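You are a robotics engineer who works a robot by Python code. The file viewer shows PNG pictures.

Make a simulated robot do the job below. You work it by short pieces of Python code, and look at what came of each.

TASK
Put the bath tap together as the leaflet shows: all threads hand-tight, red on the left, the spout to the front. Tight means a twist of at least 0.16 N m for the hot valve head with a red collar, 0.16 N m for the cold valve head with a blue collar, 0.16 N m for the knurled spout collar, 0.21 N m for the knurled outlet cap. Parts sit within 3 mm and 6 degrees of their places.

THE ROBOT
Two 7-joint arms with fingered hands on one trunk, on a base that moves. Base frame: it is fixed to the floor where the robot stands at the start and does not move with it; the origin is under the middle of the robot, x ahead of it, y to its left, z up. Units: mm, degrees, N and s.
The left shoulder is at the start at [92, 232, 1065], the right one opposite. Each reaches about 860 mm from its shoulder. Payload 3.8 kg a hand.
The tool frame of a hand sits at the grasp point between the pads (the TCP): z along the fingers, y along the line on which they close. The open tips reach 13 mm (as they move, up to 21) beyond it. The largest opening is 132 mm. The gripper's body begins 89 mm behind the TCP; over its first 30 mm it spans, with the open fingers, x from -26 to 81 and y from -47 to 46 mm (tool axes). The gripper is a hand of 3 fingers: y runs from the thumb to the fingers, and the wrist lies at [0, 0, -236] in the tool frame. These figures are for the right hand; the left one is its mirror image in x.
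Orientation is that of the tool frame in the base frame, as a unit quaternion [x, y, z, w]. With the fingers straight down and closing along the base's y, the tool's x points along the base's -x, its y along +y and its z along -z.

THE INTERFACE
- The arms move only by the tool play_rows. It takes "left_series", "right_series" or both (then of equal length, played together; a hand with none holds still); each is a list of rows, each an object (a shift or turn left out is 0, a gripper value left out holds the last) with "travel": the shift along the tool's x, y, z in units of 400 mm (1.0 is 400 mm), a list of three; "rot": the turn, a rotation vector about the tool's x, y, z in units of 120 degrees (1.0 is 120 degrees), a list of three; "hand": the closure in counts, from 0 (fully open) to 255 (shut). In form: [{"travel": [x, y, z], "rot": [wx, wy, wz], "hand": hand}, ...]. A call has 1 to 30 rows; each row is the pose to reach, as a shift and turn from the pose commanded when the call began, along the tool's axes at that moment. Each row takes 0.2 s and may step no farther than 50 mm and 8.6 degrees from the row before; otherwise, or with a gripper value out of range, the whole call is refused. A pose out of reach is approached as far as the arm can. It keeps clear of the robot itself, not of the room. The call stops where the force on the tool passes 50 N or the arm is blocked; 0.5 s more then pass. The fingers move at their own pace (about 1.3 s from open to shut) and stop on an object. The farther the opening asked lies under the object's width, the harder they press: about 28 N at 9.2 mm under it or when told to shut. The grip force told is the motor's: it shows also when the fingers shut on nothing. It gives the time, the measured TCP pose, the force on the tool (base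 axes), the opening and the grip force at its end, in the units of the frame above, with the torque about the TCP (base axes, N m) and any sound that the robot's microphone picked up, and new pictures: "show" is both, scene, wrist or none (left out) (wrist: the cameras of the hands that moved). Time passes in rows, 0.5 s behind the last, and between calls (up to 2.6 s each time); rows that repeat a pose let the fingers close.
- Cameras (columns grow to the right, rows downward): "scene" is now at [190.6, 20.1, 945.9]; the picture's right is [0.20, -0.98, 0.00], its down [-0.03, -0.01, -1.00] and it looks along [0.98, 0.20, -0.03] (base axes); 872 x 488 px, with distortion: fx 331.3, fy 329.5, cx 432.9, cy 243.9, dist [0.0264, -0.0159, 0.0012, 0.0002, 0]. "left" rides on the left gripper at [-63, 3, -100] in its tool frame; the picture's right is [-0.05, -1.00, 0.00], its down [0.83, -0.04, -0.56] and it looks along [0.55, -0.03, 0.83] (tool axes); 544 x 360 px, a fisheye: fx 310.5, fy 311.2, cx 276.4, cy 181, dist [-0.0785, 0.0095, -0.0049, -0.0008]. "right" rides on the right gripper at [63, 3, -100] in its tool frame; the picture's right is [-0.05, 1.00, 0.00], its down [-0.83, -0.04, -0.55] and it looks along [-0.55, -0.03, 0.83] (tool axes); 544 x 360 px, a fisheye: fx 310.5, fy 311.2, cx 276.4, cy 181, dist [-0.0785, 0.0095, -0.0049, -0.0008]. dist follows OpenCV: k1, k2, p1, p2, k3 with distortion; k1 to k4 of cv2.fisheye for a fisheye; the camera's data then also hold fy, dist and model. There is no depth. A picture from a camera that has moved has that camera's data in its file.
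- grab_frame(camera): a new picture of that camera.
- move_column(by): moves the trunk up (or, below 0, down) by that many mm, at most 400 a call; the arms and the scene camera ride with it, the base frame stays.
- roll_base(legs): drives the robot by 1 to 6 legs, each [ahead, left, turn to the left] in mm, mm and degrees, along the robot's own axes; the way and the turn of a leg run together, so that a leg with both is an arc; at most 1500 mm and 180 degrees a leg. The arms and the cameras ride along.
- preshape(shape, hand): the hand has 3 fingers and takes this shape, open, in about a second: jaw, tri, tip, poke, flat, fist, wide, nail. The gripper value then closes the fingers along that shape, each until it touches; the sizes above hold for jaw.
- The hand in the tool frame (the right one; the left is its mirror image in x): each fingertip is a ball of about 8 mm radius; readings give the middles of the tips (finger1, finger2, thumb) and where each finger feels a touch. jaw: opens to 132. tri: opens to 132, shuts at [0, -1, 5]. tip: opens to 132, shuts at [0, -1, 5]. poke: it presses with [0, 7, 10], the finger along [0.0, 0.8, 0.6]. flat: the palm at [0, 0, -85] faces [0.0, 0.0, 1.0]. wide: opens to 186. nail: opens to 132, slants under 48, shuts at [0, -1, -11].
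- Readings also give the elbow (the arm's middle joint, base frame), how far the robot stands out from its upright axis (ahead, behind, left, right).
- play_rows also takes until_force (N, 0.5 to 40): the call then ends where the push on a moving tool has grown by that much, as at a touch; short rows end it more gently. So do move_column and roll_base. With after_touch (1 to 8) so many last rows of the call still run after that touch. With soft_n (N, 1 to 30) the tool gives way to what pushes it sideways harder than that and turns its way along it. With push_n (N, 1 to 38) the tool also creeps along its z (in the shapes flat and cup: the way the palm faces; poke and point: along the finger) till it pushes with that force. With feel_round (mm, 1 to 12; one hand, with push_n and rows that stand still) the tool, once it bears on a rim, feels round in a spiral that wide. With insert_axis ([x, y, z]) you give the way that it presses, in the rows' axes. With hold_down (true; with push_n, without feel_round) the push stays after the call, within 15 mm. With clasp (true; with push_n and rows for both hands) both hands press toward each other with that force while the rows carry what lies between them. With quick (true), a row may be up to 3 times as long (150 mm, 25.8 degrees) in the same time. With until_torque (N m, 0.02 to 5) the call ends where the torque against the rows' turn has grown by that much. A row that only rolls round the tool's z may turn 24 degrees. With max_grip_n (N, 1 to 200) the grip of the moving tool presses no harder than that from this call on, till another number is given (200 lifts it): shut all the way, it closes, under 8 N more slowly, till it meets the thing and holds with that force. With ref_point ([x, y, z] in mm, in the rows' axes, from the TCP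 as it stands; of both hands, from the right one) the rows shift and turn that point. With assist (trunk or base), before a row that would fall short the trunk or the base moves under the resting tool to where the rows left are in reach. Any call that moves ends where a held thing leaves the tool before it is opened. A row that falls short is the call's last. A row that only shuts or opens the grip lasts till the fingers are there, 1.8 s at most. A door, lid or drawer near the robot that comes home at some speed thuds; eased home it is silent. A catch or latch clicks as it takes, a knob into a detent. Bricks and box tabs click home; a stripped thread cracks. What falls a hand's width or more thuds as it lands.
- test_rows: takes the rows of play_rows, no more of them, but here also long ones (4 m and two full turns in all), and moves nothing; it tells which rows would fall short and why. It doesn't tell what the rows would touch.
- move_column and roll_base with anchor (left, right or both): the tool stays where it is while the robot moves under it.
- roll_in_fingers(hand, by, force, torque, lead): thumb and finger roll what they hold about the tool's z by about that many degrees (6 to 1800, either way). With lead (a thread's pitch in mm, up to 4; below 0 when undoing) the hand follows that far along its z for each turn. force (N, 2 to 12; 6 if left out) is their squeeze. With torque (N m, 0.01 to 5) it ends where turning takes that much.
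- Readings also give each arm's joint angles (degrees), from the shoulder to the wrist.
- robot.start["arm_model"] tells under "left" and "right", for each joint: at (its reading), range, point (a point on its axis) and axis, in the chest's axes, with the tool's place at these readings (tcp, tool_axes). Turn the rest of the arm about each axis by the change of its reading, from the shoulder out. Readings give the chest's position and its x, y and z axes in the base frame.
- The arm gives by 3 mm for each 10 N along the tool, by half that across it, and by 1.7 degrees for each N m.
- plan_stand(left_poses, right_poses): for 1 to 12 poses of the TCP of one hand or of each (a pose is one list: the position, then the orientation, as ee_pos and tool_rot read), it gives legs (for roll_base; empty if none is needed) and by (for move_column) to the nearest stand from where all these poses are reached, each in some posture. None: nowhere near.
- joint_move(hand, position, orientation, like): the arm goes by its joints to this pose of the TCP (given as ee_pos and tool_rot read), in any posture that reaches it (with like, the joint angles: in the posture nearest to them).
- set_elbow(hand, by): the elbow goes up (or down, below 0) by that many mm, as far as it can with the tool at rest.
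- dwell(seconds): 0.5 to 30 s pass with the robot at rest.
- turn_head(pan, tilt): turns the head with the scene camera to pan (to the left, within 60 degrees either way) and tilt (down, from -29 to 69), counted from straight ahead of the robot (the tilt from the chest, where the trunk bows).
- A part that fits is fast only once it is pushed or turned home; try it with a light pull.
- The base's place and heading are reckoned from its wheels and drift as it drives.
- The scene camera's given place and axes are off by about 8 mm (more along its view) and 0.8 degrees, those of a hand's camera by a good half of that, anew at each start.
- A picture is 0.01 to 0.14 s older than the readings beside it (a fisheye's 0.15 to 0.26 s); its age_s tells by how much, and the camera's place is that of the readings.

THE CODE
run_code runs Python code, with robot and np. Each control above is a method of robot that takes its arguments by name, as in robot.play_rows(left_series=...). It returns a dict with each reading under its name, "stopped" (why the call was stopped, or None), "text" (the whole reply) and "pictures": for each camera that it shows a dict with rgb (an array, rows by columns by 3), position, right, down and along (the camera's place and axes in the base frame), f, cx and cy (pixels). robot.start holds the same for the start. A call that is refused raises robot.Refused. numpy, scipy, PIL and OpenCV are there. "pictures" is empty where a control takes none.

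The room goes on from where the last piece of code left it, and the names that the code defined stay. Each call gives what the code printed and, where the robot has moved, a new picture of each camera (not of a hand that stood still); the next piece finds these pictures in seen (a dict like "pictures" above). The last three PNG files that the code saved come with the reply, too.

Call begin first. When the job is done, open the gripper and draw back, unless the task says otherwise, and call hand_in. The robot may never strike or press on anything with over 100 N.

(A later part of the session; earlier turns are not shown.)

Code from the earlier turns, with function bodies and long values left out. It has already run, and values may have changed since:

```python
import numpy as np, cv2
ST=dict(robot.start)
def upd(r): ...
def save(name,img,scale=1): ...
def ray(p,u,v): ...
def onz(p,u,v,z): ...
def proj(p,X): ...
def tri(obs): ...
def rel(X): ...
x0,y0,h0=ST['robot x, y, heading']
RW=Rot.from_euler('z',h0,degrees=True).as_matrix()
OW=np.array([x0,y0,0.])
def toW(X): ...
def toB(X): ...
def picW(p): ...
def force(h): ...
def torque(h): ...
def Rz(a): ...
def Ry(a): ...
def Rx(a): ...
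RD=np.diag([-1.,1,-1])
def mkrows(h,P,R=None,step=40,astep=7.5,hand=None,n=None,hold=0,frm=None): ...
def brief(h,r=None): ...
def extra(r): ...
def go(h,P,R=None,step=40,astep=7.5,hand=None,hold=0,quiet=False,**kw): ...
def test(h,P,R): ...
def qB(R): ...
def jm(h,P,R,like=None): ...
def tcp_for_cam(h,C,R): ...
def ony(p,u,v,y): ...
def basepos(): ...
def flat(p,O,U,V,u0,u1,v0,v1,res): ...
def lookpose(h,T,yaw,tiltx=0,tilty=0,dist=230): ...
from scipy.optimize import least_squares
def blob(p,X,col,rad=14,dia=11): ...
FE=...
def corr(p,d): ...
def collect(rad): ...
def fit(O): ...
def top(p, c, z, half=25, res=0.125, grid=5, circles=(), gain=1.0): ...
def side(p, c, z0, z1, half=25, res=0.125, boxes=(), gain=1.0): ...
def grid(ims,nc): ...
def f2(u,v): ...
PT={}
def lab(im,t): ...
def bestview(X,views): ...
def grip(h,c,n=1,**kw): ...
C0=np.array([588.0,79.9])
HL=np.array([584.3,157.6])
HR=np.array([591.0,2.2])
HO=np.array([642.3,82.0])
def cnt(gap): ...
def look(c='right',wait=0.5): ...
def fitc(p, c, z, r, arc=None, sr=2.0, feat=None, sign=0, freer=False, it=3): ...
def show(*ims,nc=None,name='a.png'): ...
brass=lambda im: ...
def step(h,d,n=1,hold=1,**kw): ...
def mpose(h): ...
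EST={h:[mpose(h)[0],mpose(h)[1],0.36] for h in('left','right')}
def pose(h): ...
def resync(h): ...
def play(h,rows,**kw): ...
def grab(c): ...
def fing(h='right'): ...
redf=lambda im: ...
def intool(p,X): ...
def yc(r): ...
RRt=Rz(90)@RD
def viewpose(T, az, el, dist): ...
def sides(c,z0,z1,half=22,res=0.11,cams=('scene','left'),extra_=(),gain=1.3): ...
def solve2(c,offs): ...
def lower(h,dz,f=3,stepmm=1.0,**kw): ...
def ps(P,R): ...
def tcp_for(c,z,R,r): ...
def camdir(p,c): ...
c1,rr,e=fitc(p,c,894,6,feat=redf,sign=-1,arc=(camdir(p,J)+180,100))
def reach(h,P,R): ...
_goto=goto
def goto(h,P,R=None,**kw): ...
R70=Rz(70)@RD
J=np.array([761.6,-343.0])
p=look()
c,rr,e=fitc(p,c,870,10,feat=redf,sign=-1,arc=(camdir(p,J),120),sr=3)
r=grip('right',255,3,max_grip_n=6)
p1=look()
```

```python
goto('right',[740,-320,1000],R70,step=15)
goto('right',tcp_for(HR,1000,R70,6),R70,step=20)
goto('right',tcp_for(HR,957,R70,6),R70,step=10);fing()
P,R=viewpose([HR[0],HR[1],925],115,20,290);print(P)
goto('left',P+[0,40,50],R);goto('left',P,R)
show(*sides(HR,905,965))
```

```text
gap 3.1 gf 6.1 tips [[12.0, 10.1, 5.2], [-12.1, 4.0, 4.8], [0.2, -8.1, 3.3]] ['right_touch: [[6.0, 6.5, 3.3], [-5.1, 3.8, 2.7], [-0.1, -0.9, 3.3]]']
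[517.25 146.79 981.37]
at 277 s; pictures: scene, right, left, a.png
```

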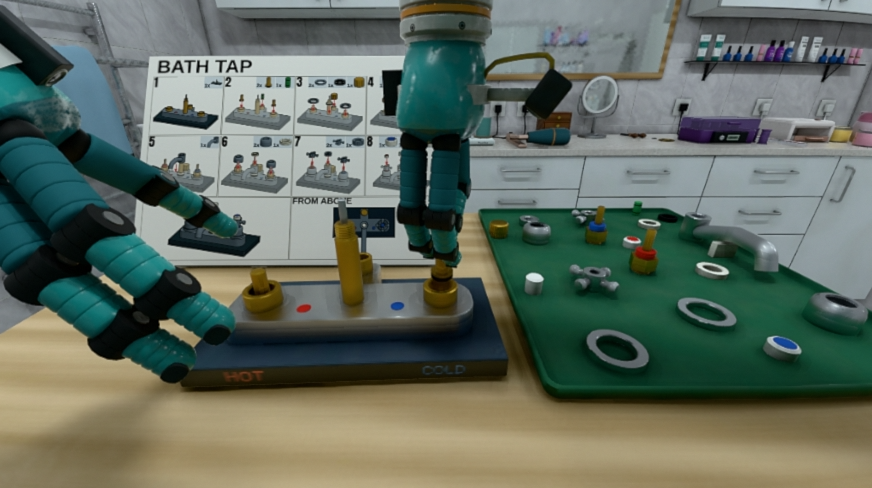

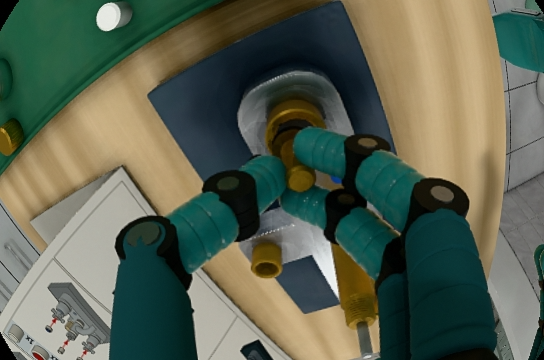

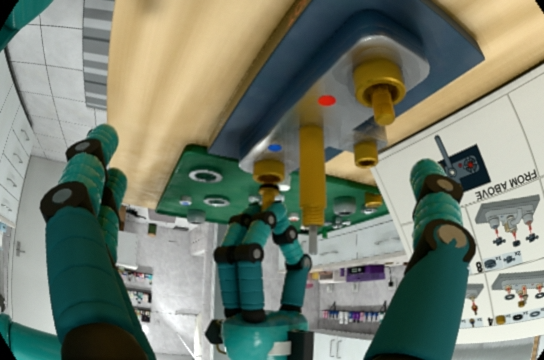

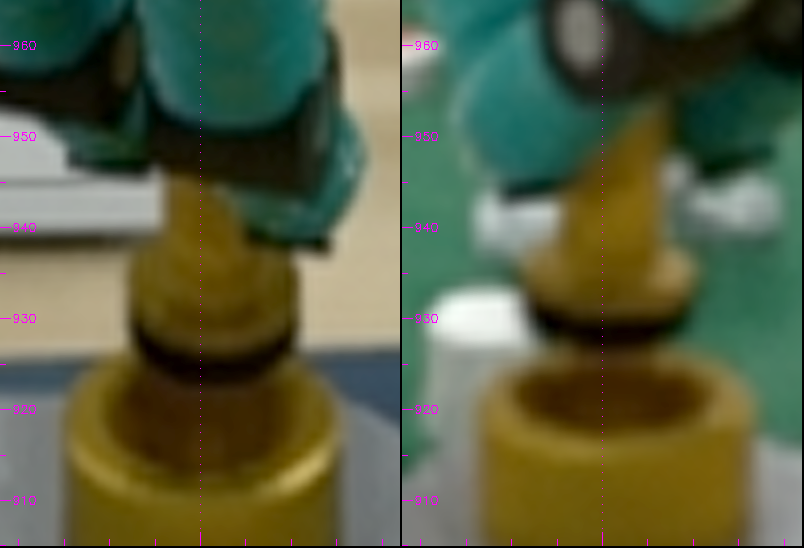

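```python
d=solve2(HR,{'scene':1.15,'left':-0.77});print(d)
step('right',[-d[0],-d[1],-6],n=2,hold=1)
ims=sides(HR,905,950)
r=lower('right',15,f=2.5);fing()
show(*ims,*sides(HR,905,950))
```

```text
[ 1.43 -1.17]
lower: from 951.6 to 946.0 (aim 936.6) F [-0.12 -0.39 -0.9 ] T [-0.03 -0.01  0.02] gap 3.1 | stopped in row 7 (right hand): the force on the tool changed by as much as was asked; the commanded pose now lies on the row's line, as far along as the tool got
  gap 3.1 gf 5.9 tips [[12.1, 11.3, 5.5], [-12.1, 4.0, 4.8], [0.2, -8.1, 3.3]] ['right_touch: [[5.2, 8.2, 4.1], [-5.5, 4.6, 3.1], [-0.2, -1.0, 2.7]]']
at 281 s; pictures: scene, right, a.png
```

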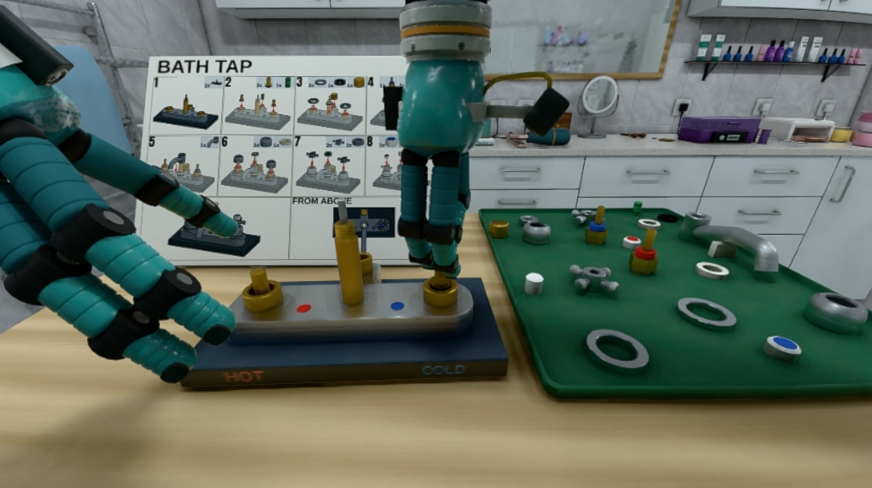

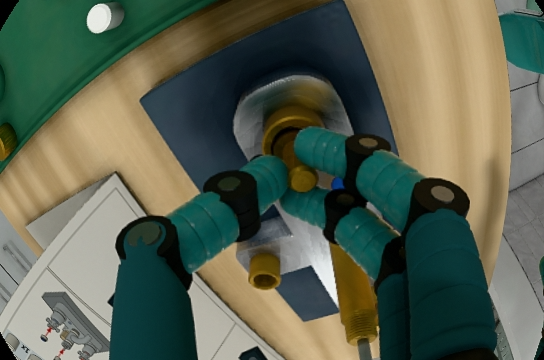

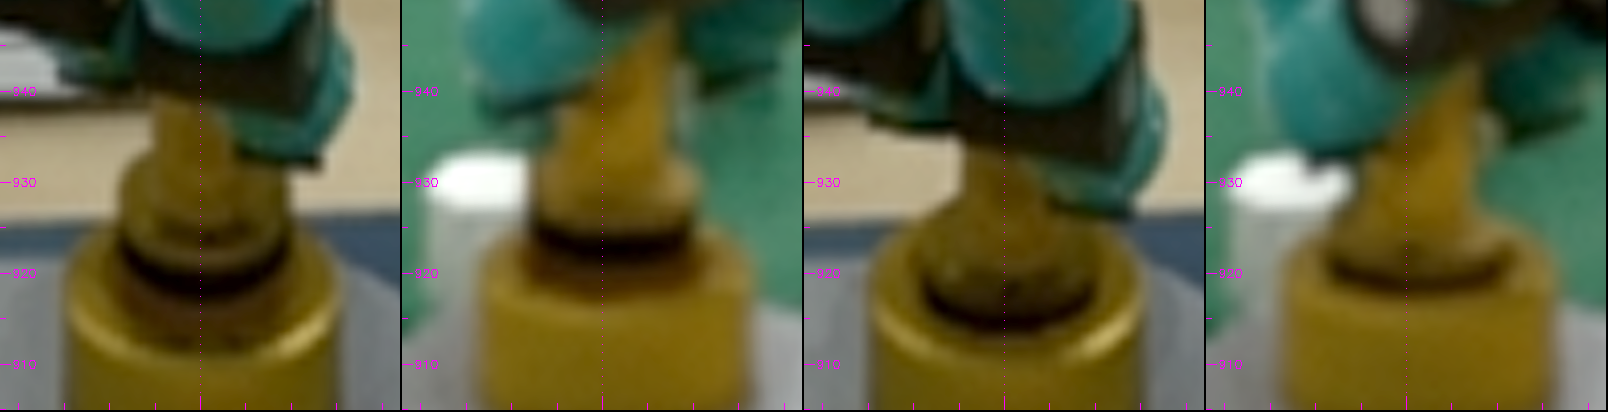

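```python
r=lower('right',10,f=3,stepmm=0.7);fing()
show(*sides(HR,905,950))
```

```text
lower: from 946.0 to 936.4 (aim 936.0) F [-0.11 -0.75  0.1 ] T [-0.02  0.    0.02] gap 2.0 | None
  gap 2.0 gf 4.1 tips [[12.1, 11.3, 5.5], [-12.1, 4.0, 4.8], [0.2, -8.1, 3.3]] ['right_touch: [[5.9, 7.0, 5.1], [-4.8, 4.7, 2.5], [-0.1, -1.0, 4.2]]']
at 285 s; pictures: scene, right, a.png
```

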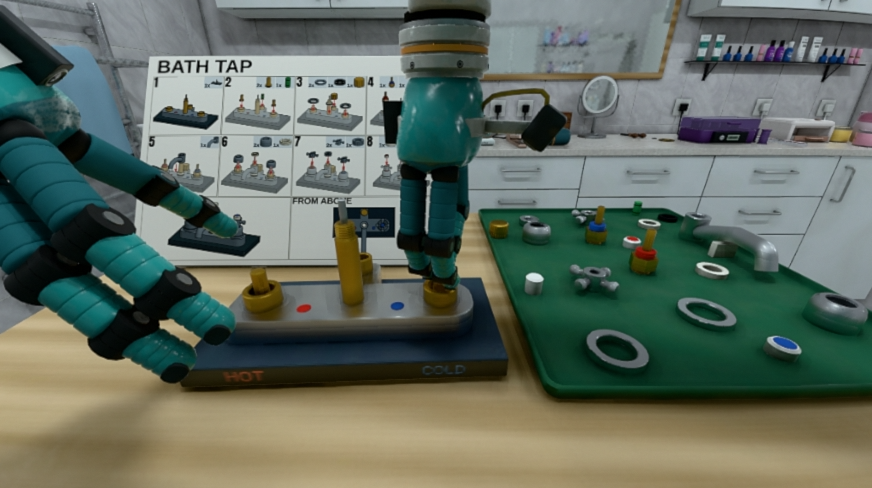

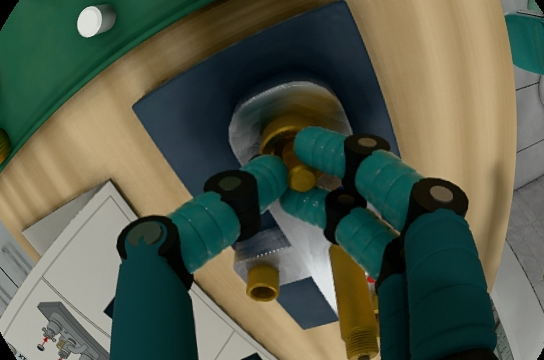

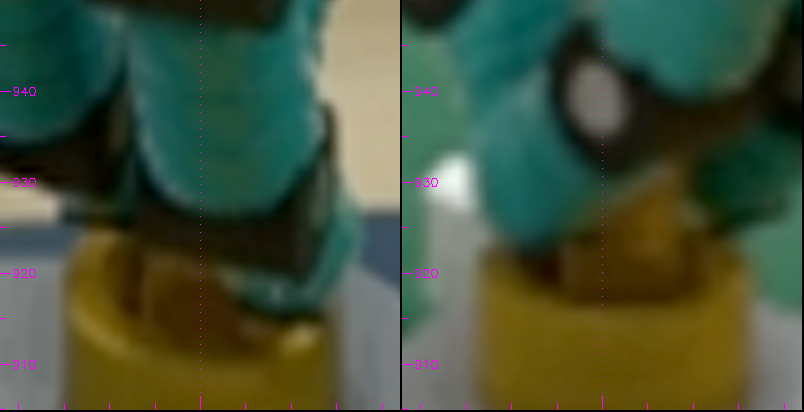

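```python
grip('right',cnt(22),2)
go('right',pose('right')[0]+[0,0,35],step=7,quiet=True)
p=look()
show(*sides(HR,905,950),top(p,HR,938.5,half=22,res=0.11,circles=(6,),gain=1.3))
```

```text
at 289 s; pictures: scene, right, a.png
```

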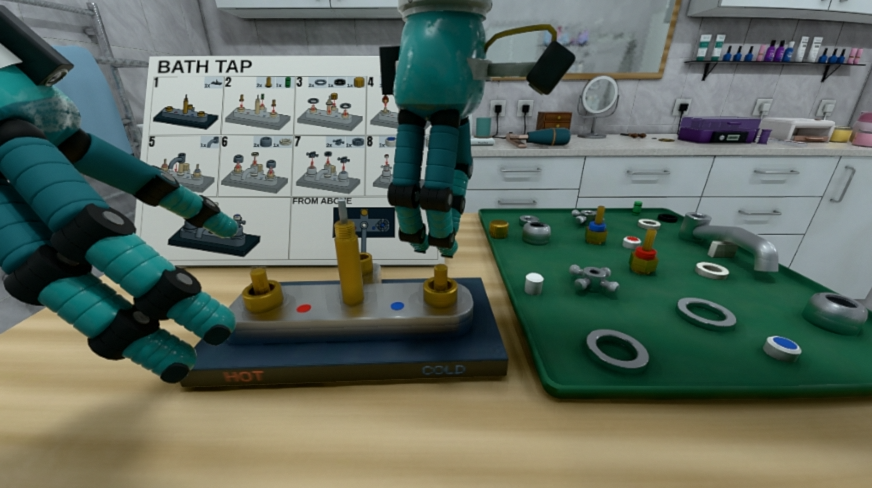

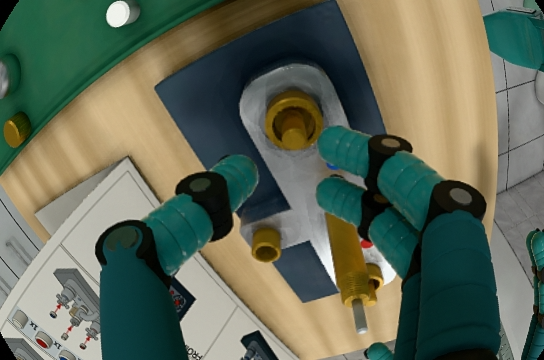

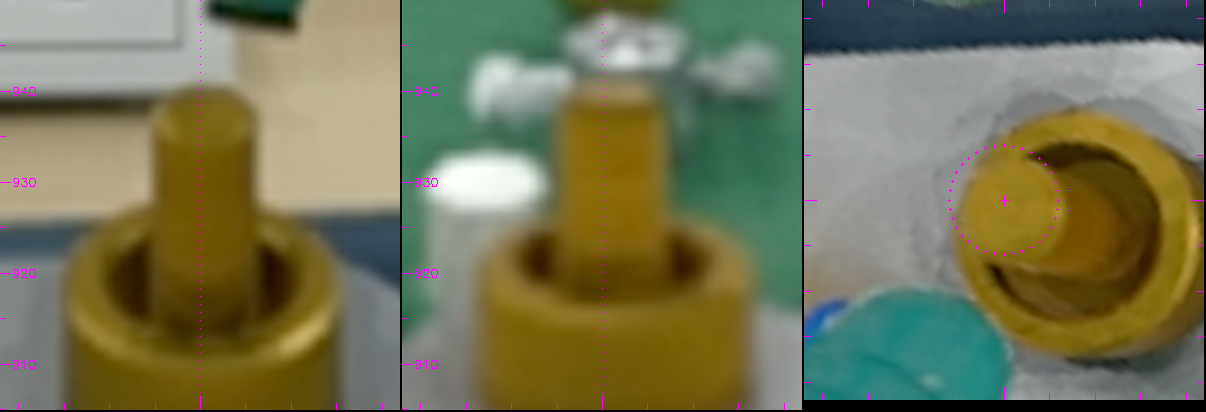

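```python
goto('right',[591,0,1080],None,step=20)
goto('right',[560,-230,1110],RD)
goto('left',pose('left')[0]+[-20,90,100],None)
goto('left',[480,280,1110],Rz(90)@RD)
r=upd(robot.roll_base(legs=[[-45,0,0],[0,-175,0],[0,0,50]]));extra(r);print(r['stopped'],basepos())
resync('left');resync('right')
r=upd(robot.turn_head(pan=-40,tilt=25))
print(pose('left'),pose('right'))
```

```text
>> stops so far: 1
None (array([  87.97, -172.87]), 48.900000000000006)
(array([ 107.91,  271.81, 1109.4 ]), array([[ 0.75, -0.66,  0.  ],
       [-0.66, -0.75,  0.  ],
       [ 0.  ,  0.  , -1.  ]])) (array([ 544.71,   -5.93, 1109.  ]), array([[-0.66, -0.75,  0.  ],
       [-0.75,  0.66, -0.01],
       [ 0.  , -0.01, -1.  ]]))
at 307 s; pictures: scene, right, left
```

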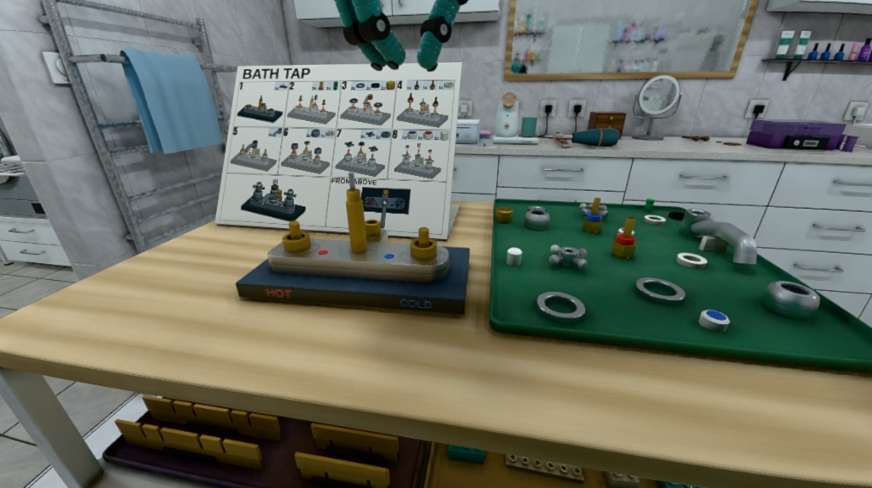

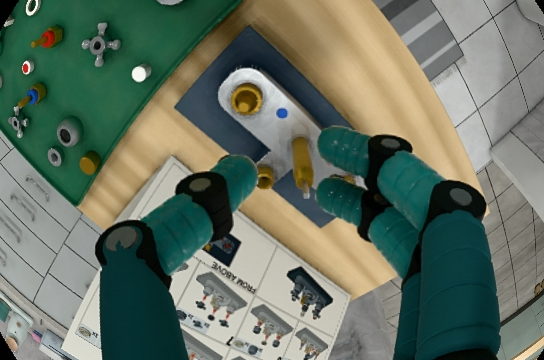

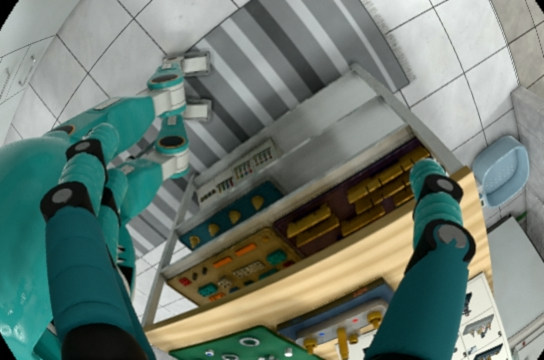

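```python
def register(pics,keys_=None,rad=25,apply=True):
    global RW,OW,h0
    ob=[]
    for p in pics:
        for k in (keys_ or FE):
            X,c,dia=FE[k];b=blob(p,X,c,rad=rad,dia=dia)
            if b and 0.85<b[3]<5: ob.append((p,k,X,b[1],b[2]))
    piv=np.array([600,-100,0.])
    def res(x):
        return np.concatenate([proj(p,Rz(x[2])@(X-piv)+piv+[x[0],x[1],0])[0]-[u,v] for p,k,X,u,v in ob])
    s=least_squares(res,np.zeros(3),loss='soft_l1');x=s.x
    print('shift',x,[(o[1],np.round(e,1)) for o,e in zip(ob,s.fun.reshape(-1,2))])
    if apply:
        # X_oldW = Rz(a)(X-piv)+piv+t
        Ra=Rz(x[2]);t=piv+[x[0],x[1],0]-Ra@piv
        OW=OW+RW@t;RW=RW@Ra;h0=h0+x[2]
        for h in EST: EST[h]=[Ra.T@(EST[h][0]-t),Ra.T@EST[h][1],EST[h][2]]
    return x
register([grab('scene'),grab('right')])
register([grab('scene'),grab('right')],rad=6)
print(basepos())
```

```text
shift [ -0.03 -10.36  -1.3 ] [('rdot', array([-0.4, -0.1])), ('bdot', array([ 0.1, -0.1])), ('bbtn', array([0.2, 0.2])), ('bdot', array([-0.2,  0. ])), ('rbtn', array([0.2, 0.3]))]
shift [-0.1  -0.01  0.  ] [('rdot', array([-0.4, -0.1])), ('bdot', array([ 0.1, -0. ])), ('bbtn', array([0.2, 0.2])), ('bdot', array([-0.3,  0.1])), ('rbtn', array([0.2, 0.4]))]
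(array([  89.65, -174.09]), np.float64(50.09801751681482))
at 307 s; pictures: none, as the robot has not moved
```

```python
def rollW(dx,dy,dh=0):
    a=np.radians(basepos()[1])
    r=upd(robot.roll_base(legs=[[float(dx*np.cos(a)+dy*np.sin(a)),float(-dx*np.sin(a)+dy*np.cos(a)),float(dh)]]));print(r['stopped'],basepos())
    resync('left');resync('right');return r
rollW(36,0)
goto('right',[520,-230,1150],Rz(20)@RD)
register([grab('scene'),grab('right')],rad=15)
print(basepos(),ST['right_joint angles'])
for k,z in (('green',885),('oring',878),('collar',880),('handle_far',885)):
    print(k,reach('right',[PT[k][0],PT[k][1],z],RD))
```

```text
None (array([ 126.59, -173.64]), np.float64(50.198017516814815))
shift [ 1.12  0.02 -0.08] [('rdot', array([ 0.2, -0.5])), ('bdot', array([ 0.4, -0.4])), ('bbtn', array([-0.1, -0.1])), ('rdot', array([ 0.4, -0.5])), ('bdot', array([ 0.2, -0.3])), ('bbtn', array([ 0.2, -0.2]))]
(array([ 125.8 , -174.35]), np.float64(50.27951632801796)) [95.1, 118.0, -53.0, 137.2, 130.2, -100.6, -12.0]
green (True, 'every row is in reach')
oring (True, 'every row is in reach')
collar (True, 'every row is in reach')
handle_far (True, 'every row is in reach')
at 312 s; pictures: scene, right, left
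```

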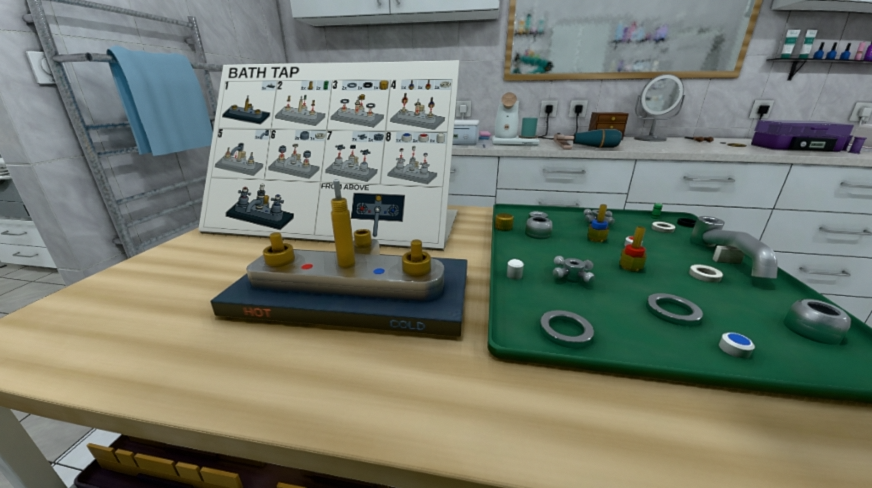

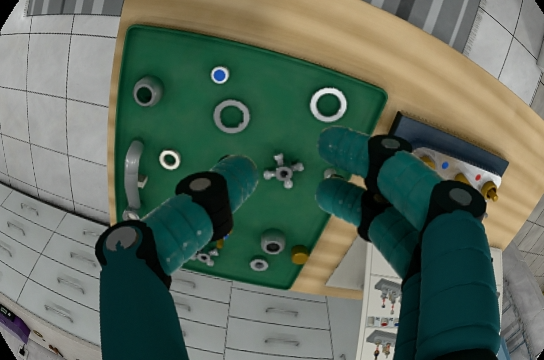

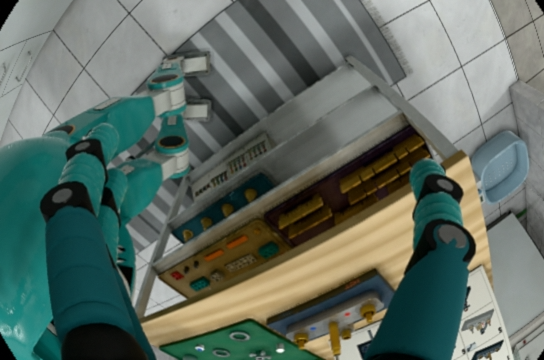

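```python
G=PT['green'][:2]
goto('right',[760,-330,1020],RD)
goto('right',tcp_for(G,960,RD,6.2),RD,step=20)
goto('right',tcp_for(G,915,RD,6.2),RD,step=8)
print(ST['right_joint angles'])
p=look()
show(top(p,G,887,half=22,res=0.11,circles=(6.2,),gain=1.5),side(p,G,855,900,half=22,res=0.11,gain=1.5))
```

```text
[66.4, 81.6, -89.0, 25.2, 121.9, -79.4, -84.6]
at 323 s; pictures: scene, right, a.png
```

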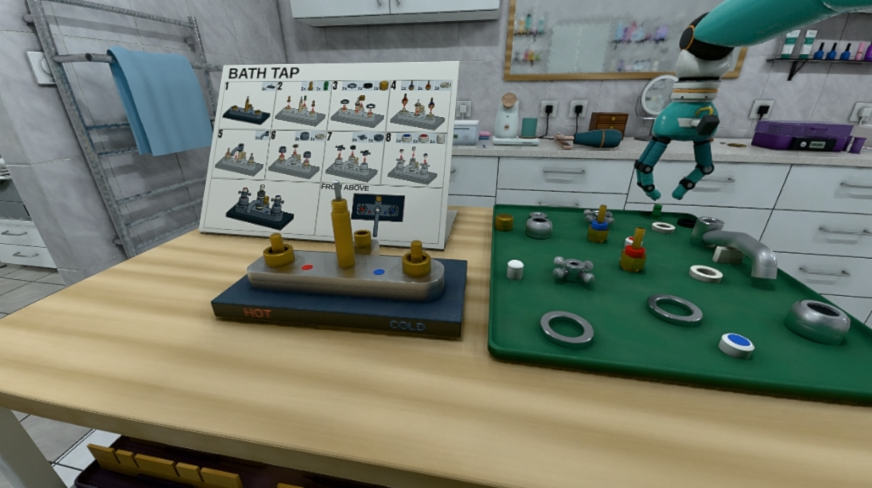

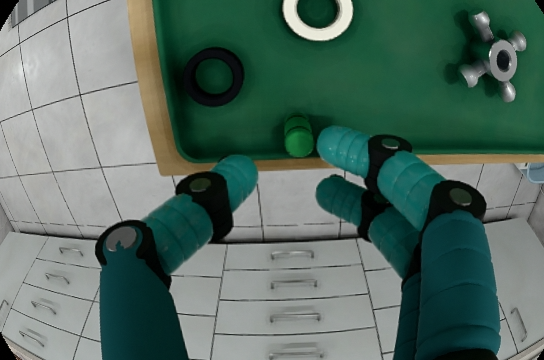

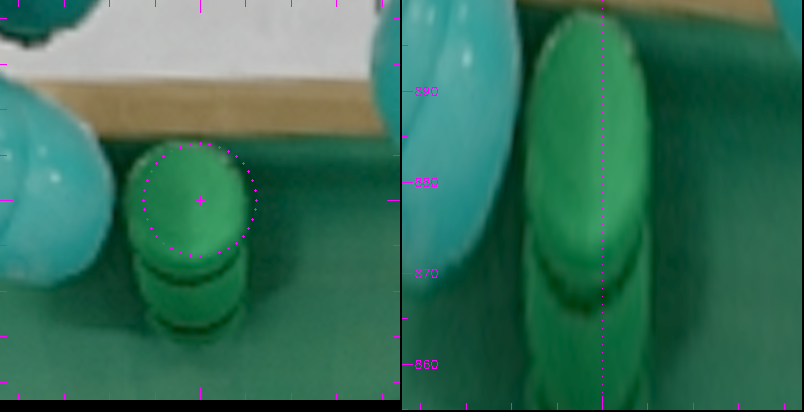

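```python
G=np.array([933.8,-369.3])
goto('right',tcp_for(G,888,RD,6.4),RD,step=5)
p=look()
gf=lambda im:im[...,1]-0.5*im[...,2]
c,rr,e=fitc(p,G,887,6.5,feat=gf,sign=-1,arc=(0,110),sr=2);print(c,e,intool(p,np.r_[c,887]))
show(top(p,c,887,half=22,res=0.11,circles=(6.5,),gain=1.5))
```

```text
[ 934.51 -368.87] 0.290173711789935 [-0.42  4.    1.19]
at 325 s; pictures: scene, right, a.png
```

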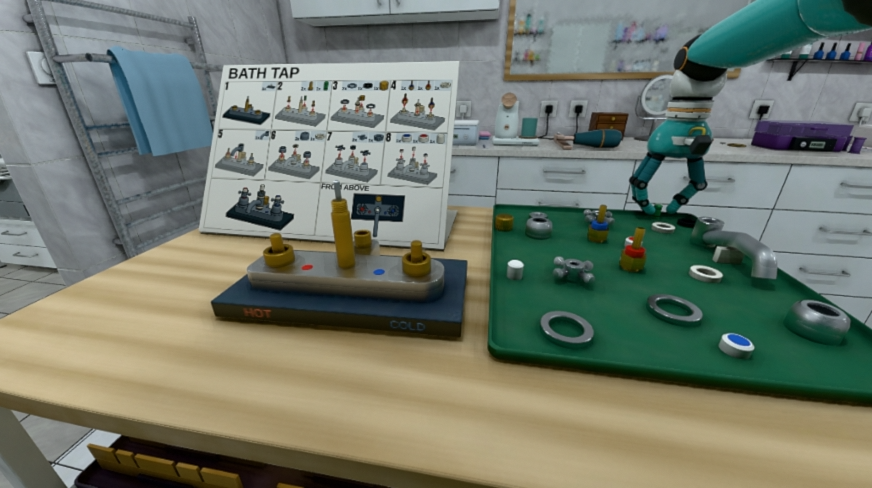

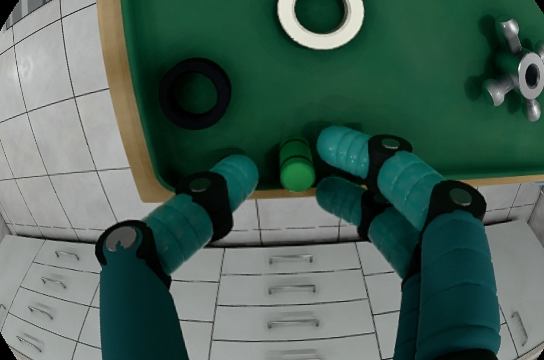

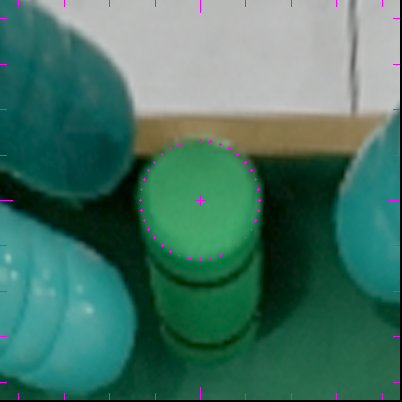

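```python
step('right',[0.5,0.3,0])
grip('right',cnt(15),1);fing()
r=grip('right',255,3,max_grip_n=4.5);fing()
go('right',pose('right')[0]+[0,0,40],step=8,quiet=True);fing()
p1=look()
show(top(p1,p1['tcp']+[0,4,0],p1['tcp'][2]-1,half=22,res=0.11,circles=(6.5,),gain=1.4))
```

```text
gap 16.5 gf 0.1 tips [[12.5, 15.4, 4.5], [-11.7, 16.0, 4.7], [0.2, -14.9, 3.2]] []
  gap 2.8 gf 3.5 tips [[11.8, 9.2, 6.6], [-11.9, 10.1, 4.8], [-0.6, -9.8, 3.6]] ['right_touch: [[5.7, 5.9, 5.3], [-5.9, 5.3, 5.0], [0.2, -2.6, 3.8]]']
  gap 1.7 gf 4.9 tips [[12.1, 10.1, 5.8], [-11.9, 10.1, 4.8], [-0.6, -9.8, 3.6]] ['right_touch: [[6.0, 5.7, 5.1], [-5.7, 6.3, 4.2], [0.0, -2.6, 5.1]]']
at 330 s; pictures: scene, right, a.png
```

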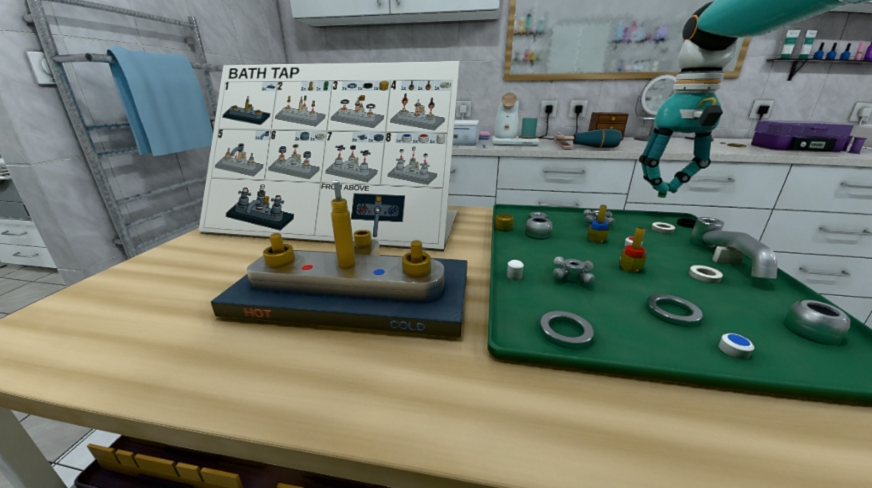

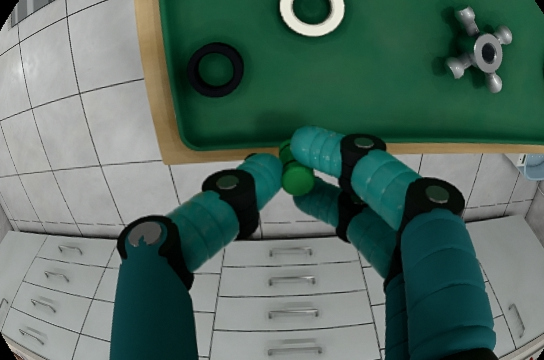

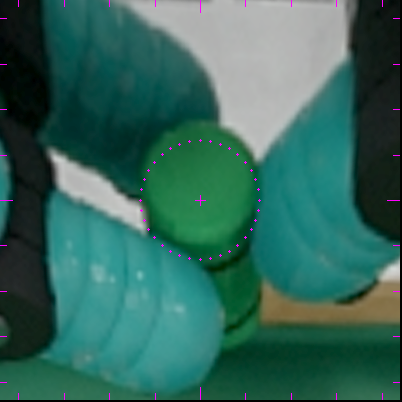

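```python
R10=Rz(8)@RD
goto('right',[860,-330,1000],RD,step=15)
goto('right',[680,-80,1060],R10,step=25)
goto('right',tcp_for(HO,1050,R10,6.4),R10,step=20)
goto('right',tcp_for(HO,955,R10,6.4),R10,step=10);fing()
P,R=viewpose([HO[0],HO[1],928],122,14,285);print(P,reach('left',P,R))
```

```text
gap 2.0 gf 3.4 tips [[12.6, 8.2, 5.8], [-11.9, 10.1, 4.8], [-0.6, -9.8, 3.6]] ['right_touch: [[6.4, 6.0, 5.8], [-6.6, 5.9, 4.8], [-0.1, -3.3, 5.3]]']
[551.52 216.74 965.89] (False, 'left hand would fall short: row 8 (row 8: the arm is stretched; short by 3.0 mm and 0.0 degrees; the last pose is in reach with the trunk moved by -100.0 mm; with assist the robot looks for a place from which the rows are in reach)')
at 345 s; pictures: scene, right
```

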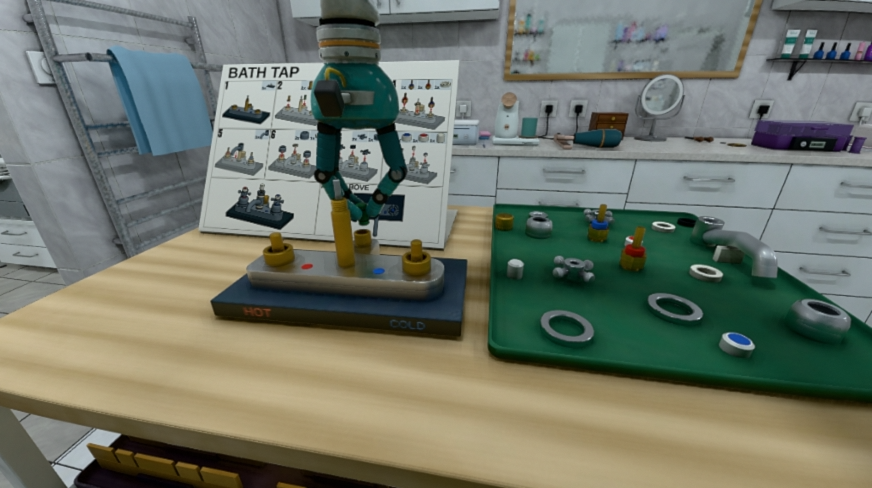

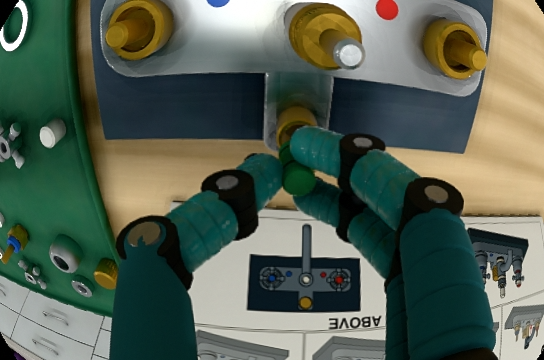

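```python
P,R=viewpose([HO[0],HO[1],928],131,16,275);print(P,reach('left',P,R))
goto('left',P+[-60,50,70],R);goto('left',P,R,step=15)
p=look()
show(*sides(HO,905,960),top(p,HO,921.5,half=22,res=0.11,circles=(7.3,10.3),gain=1.3))
```

```text
[539.02 192.76 968.76] (True, 'every row is in reach')
at 354 s; pictures: scene, left, a.png
```

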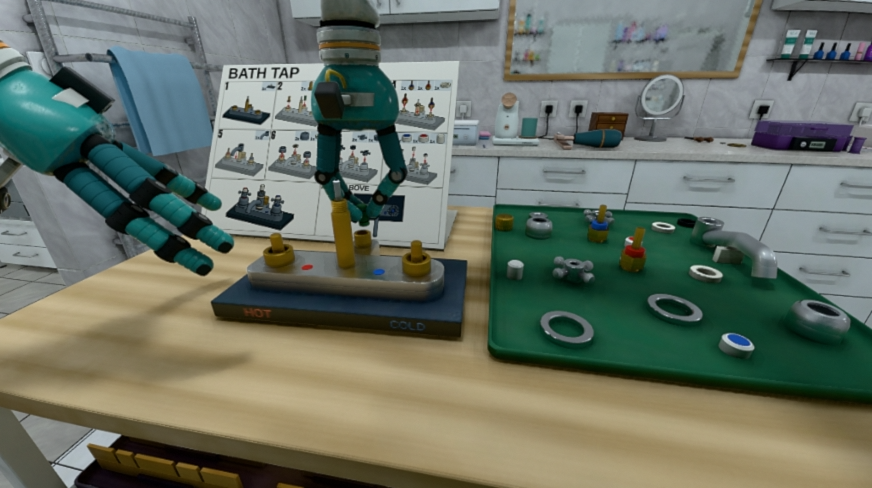

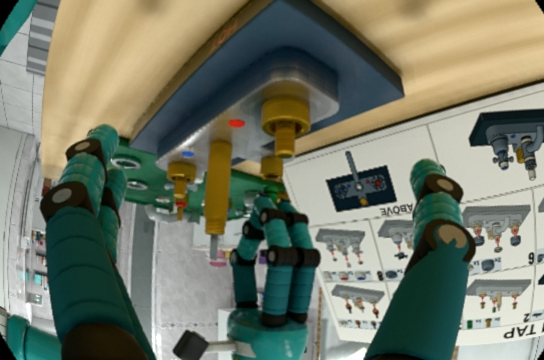

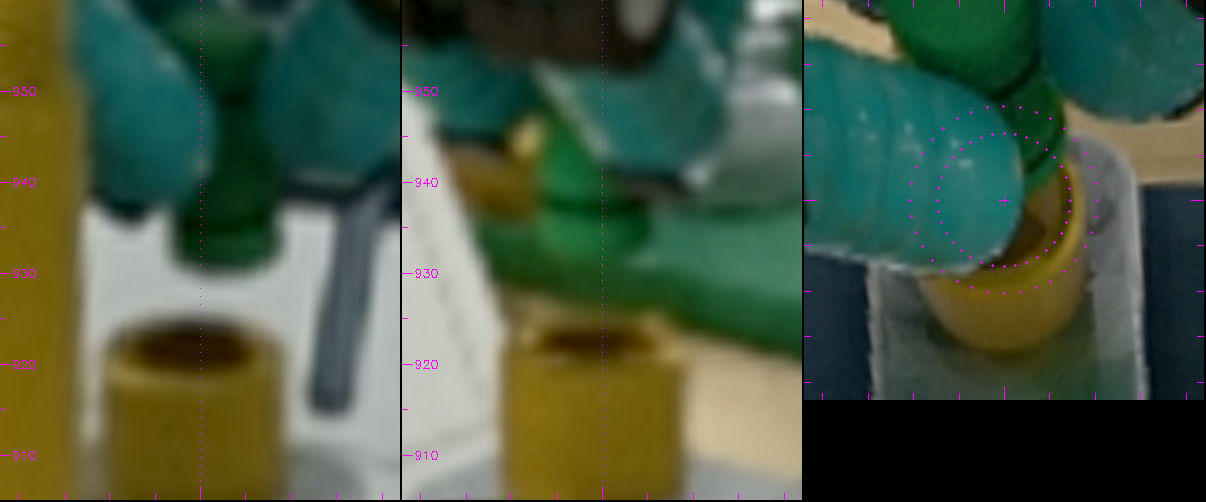

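```python
d=solve2(HO,{'scene':3.5,'left':0.2});print(d)
step('right',[-d[0],-d[1],-7],n=2,hold=1);brief('right')
show(*sides(HO,910,950,half=16,res=0.08,gain=1.5))
```

```text
[ 2.28 -2.83]
right p [640.39  80.48 948.2 ] z [ 0.  0. -1.] y [-0.14  0.99  0.  ] F [-0.53 -0.73  0.  ] T [-0.01 -0.02  0.01] gap 2.0 gf 3.0 stop None
at 356 s; pictures: scene, right, a.png
```

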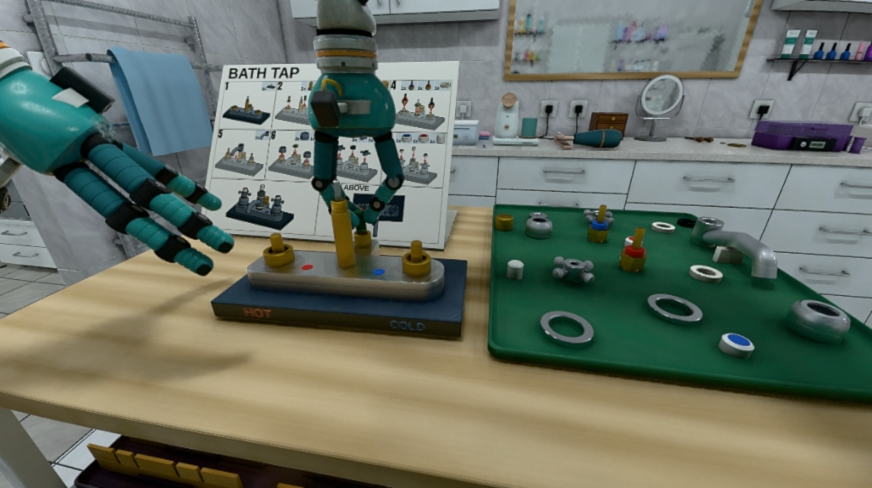

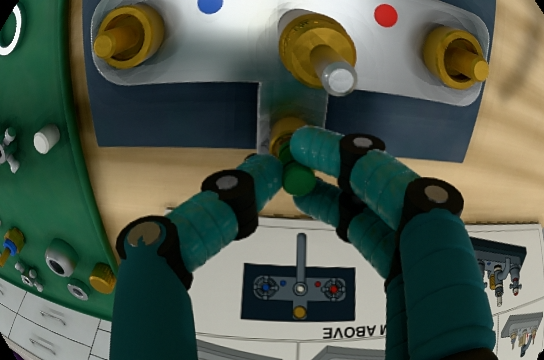

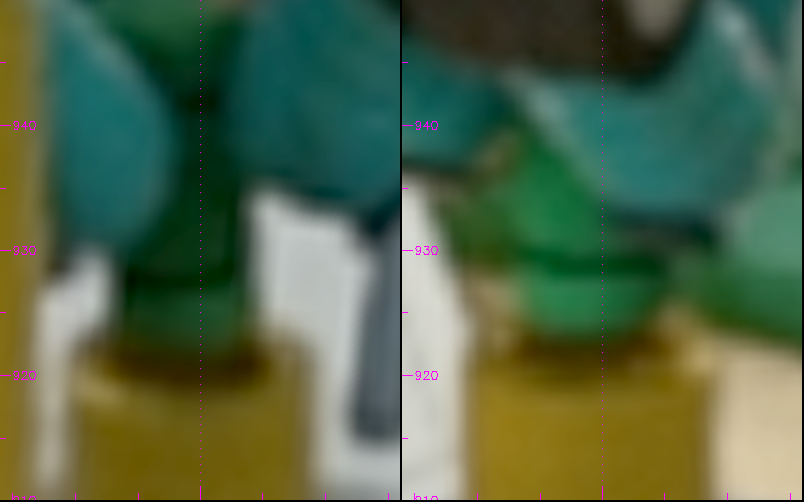

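```python
d=solve2(HO,{'scene':-0.75,'left':0.0});print(d)
step('right',[-d[0],-d[1],0])
r=lower('right',13,f=2.5,stepmm=0.7);fing()
show(*sides(HO,910,950,half=16,res=0.08,gain=1.5))
```

```text
[-0.53  0.59]
lower: from 948.2 to 938.0 (aim 935.2) F [0.58 0.01 2.5 ] T [ 0.05  0.02 -0.01] gap 1.0 | stopped in row 20 (right hand): the force on the tool changed by as much as was asked; the commanded pose now lies on the row's line, as far along as the tool got
  gap 1.0 gf 4.1 tips [[12.6, 8.2, 5.8], [-11.9, 10.1, 4.8], [-0.1, -8.6, 3.6]] ['right_touch: [[5.8, 6.9, 8.2], [-5.5, 7.2, 4.7], [0.8, -2.5, 4.6]]']
at 361 s; pictures: scene, right, a.png
```

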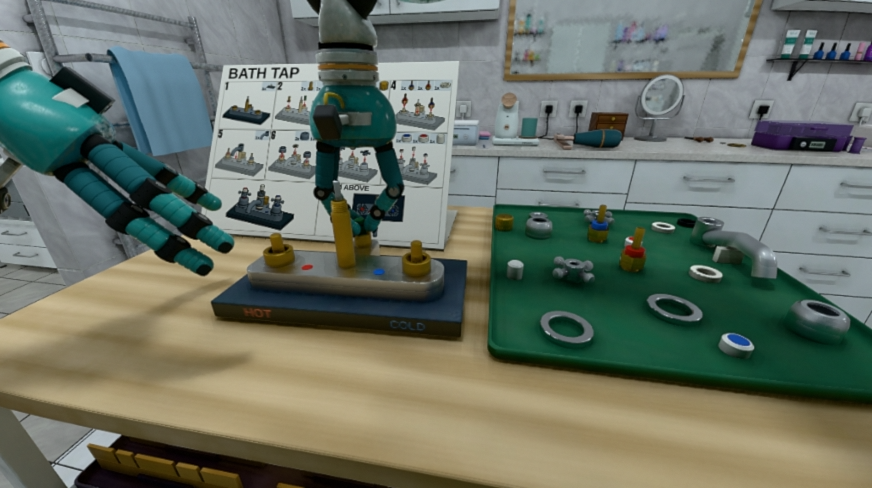

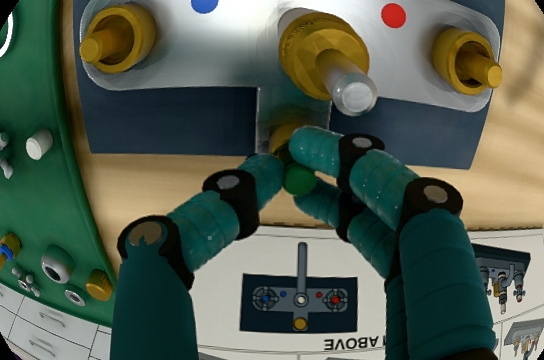

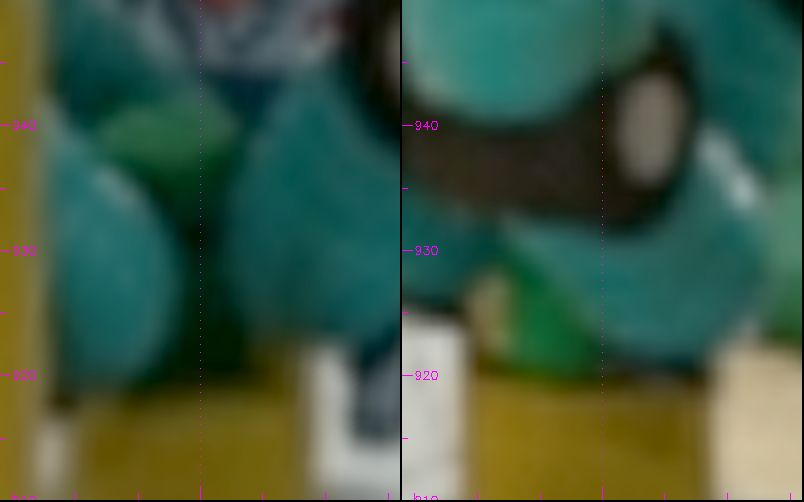

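```python
step('right',[0,0,0.7])
grip('right',cnt(20),2);extra(ST)
go('right',pose('right')[0]+[0,0,30],step=7,quiet=True)
p=look()
show(*sides(HO,905,945,half=16,res=0.1,gain=1.5),top(p,HO,931,half=20,res=0.1,circles=(6.5,),gain=1.3))
```

```text
>> left_mean force: [0.02, 0.01, 0.3] | right_mean force: [-0.07, 0.23, -0.21] | right joints allow a turn about the tool's z of: [180.0, -160.0] | stops so far: 1
at 367 s; pictures: scene, right, a.png
```

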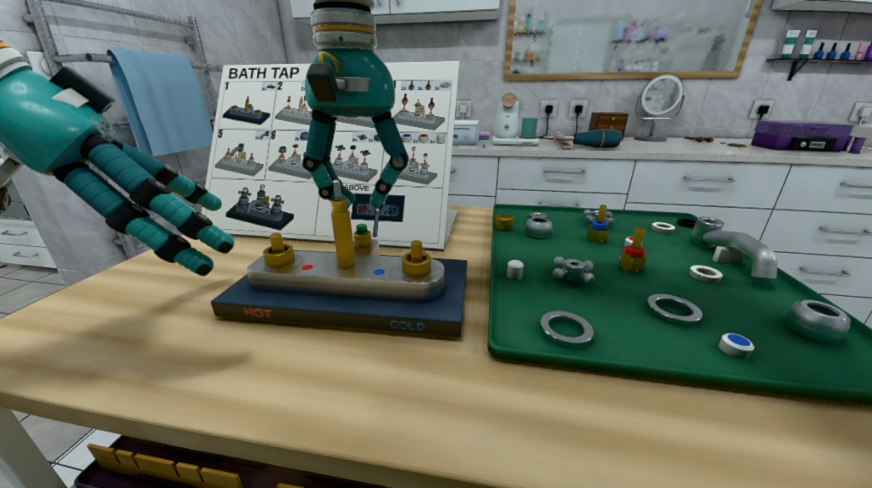

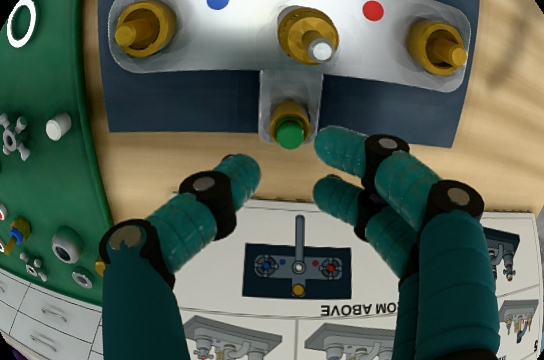

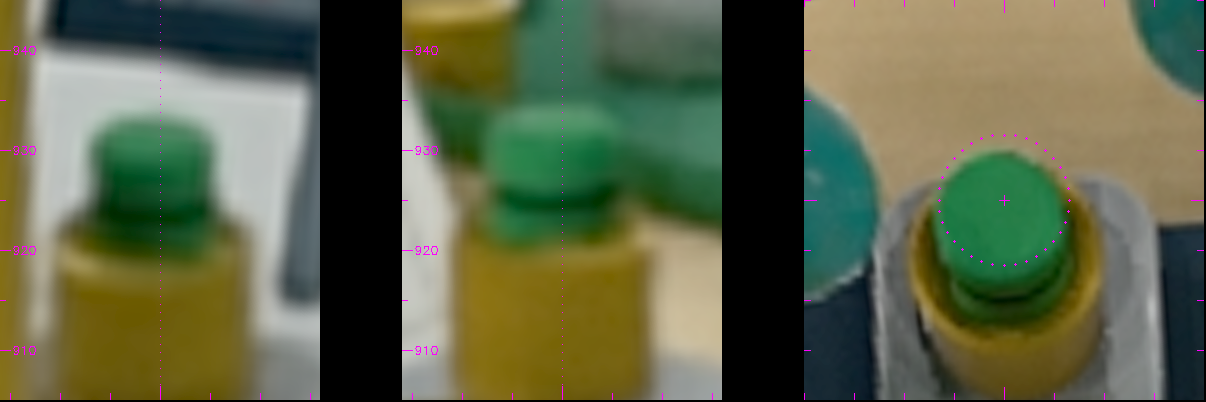

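```python
bf=lambda im:im[...,0]-im[...,2]
cl,_,e1=fitc(p,HL,938.5,6,feat=None);cr,_,e2=fitc(p,HR,938.5,6);cp,_,e3=fitc(p,C0,999.5,3);co,_,e4=fitc(p,HO,931.5,6.4)
print(cl,e1,cr,e2,cp,e3,co,e4)
goto('right',[640,80,1050],None,step=20)
X=np.array([567,-150.])
goto('right',tcp_for(X,1000,RD,24),RD,step=25)
grip('right',cnt(58))
goto('right',tcp_for(X,905,RD,24),RD,step=15)
p=look()
c,rr,e=fitc(p,X,870.5,24,feat=redf,sign=-1,sr=4,freer=True);print(c,rr,e)
c2,rr2,e=fitc(p,c,870.5,16.5,feat=redf,sign=1,freer=True);print(c2,rr2,e)
show(top(p,c,870.5,half=32,res=0.16,circles=(rr,rr2),gain=1.3))
```

```text
[584.46 158.06] 0.4513838195144928 [591.14   1.36] 0.5977005478195222 [587.44  80.25] 0.524411400432613 [640.44  82.34] 0.1024401723309432
[ 565.21 -150.46] 24.0645391407085 0.1406037909719774
[ 564.94 -150.49] 16.185098366576437 0.10171690435052036
at 377 s; pictures: scene, right, a.png
```

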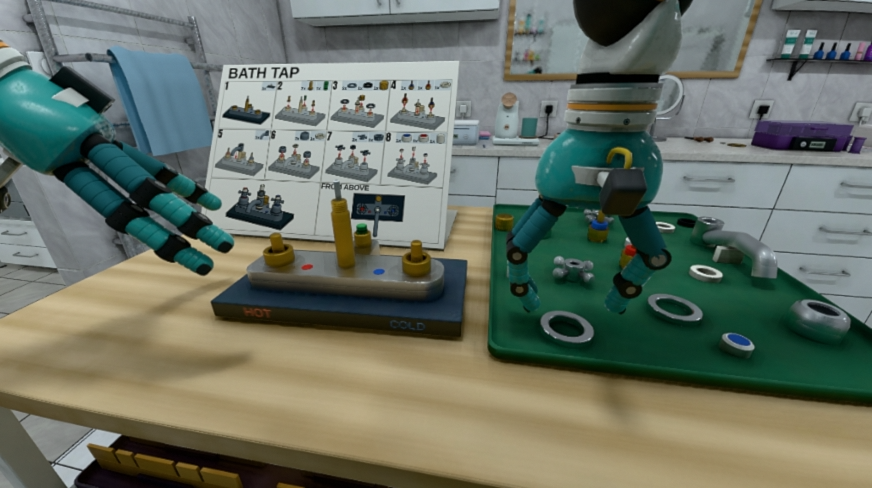

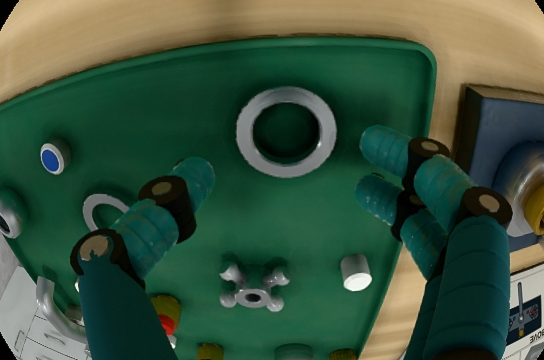

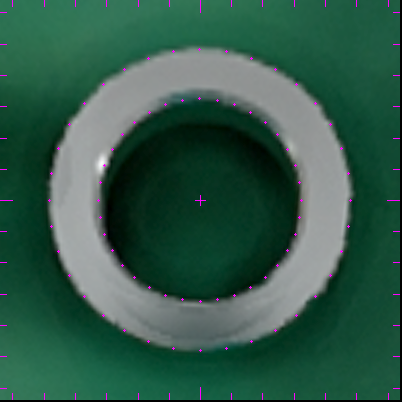

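```python
X=c.copy()
goto('right',tcp_for(X,885,RD,24),RD,step=7)
grip('right',cnt(52))
r=lower('right',10,f=2.5,stepmm=0.6);fing()
zt=pose('right')[0][2]
step('right',[0,0,1.0])
p=look()
c,rr,e=fitc(p,X,870.5,24,feat=redf,sign=-1,sr=3,arc=[(0,40),(180,40)]);c2,rr2,e2=fitc(p,c,870.5,16.2,feat=redf,sign=1);print(c,e,c2,e2,intool(p,np.r_[c2,870.5]))
show(top(p,c2,870.5,half=40,res=0.2,circles=(24,16.2),gain=1.3))
```

```text
lower: from 885.0 to 879.2 (aim 875.0) F [ 0.42 -0.47  0.  ] T [ 0.   -0.01  0.04] gap 52.9 | stopped in row 14 (right hand): the force on the tool changed by as much as was asked; the commanded pose now lies on the row's line, as far along as the tool got
  gap 52.9 gf 0.0 tips [[12.0, 34.2, 5.2], [-12.0, 33.7, 5.2], [-0.3, -35.4, 4.2]] []
[ 565.94 -149.35] 0.2156611973236917 [ 565.79 -149.4 ] 0.09023104780971455 [-0.1   2.86 10.8 ]
at 385 s; pictures: scene, right, a.png
```

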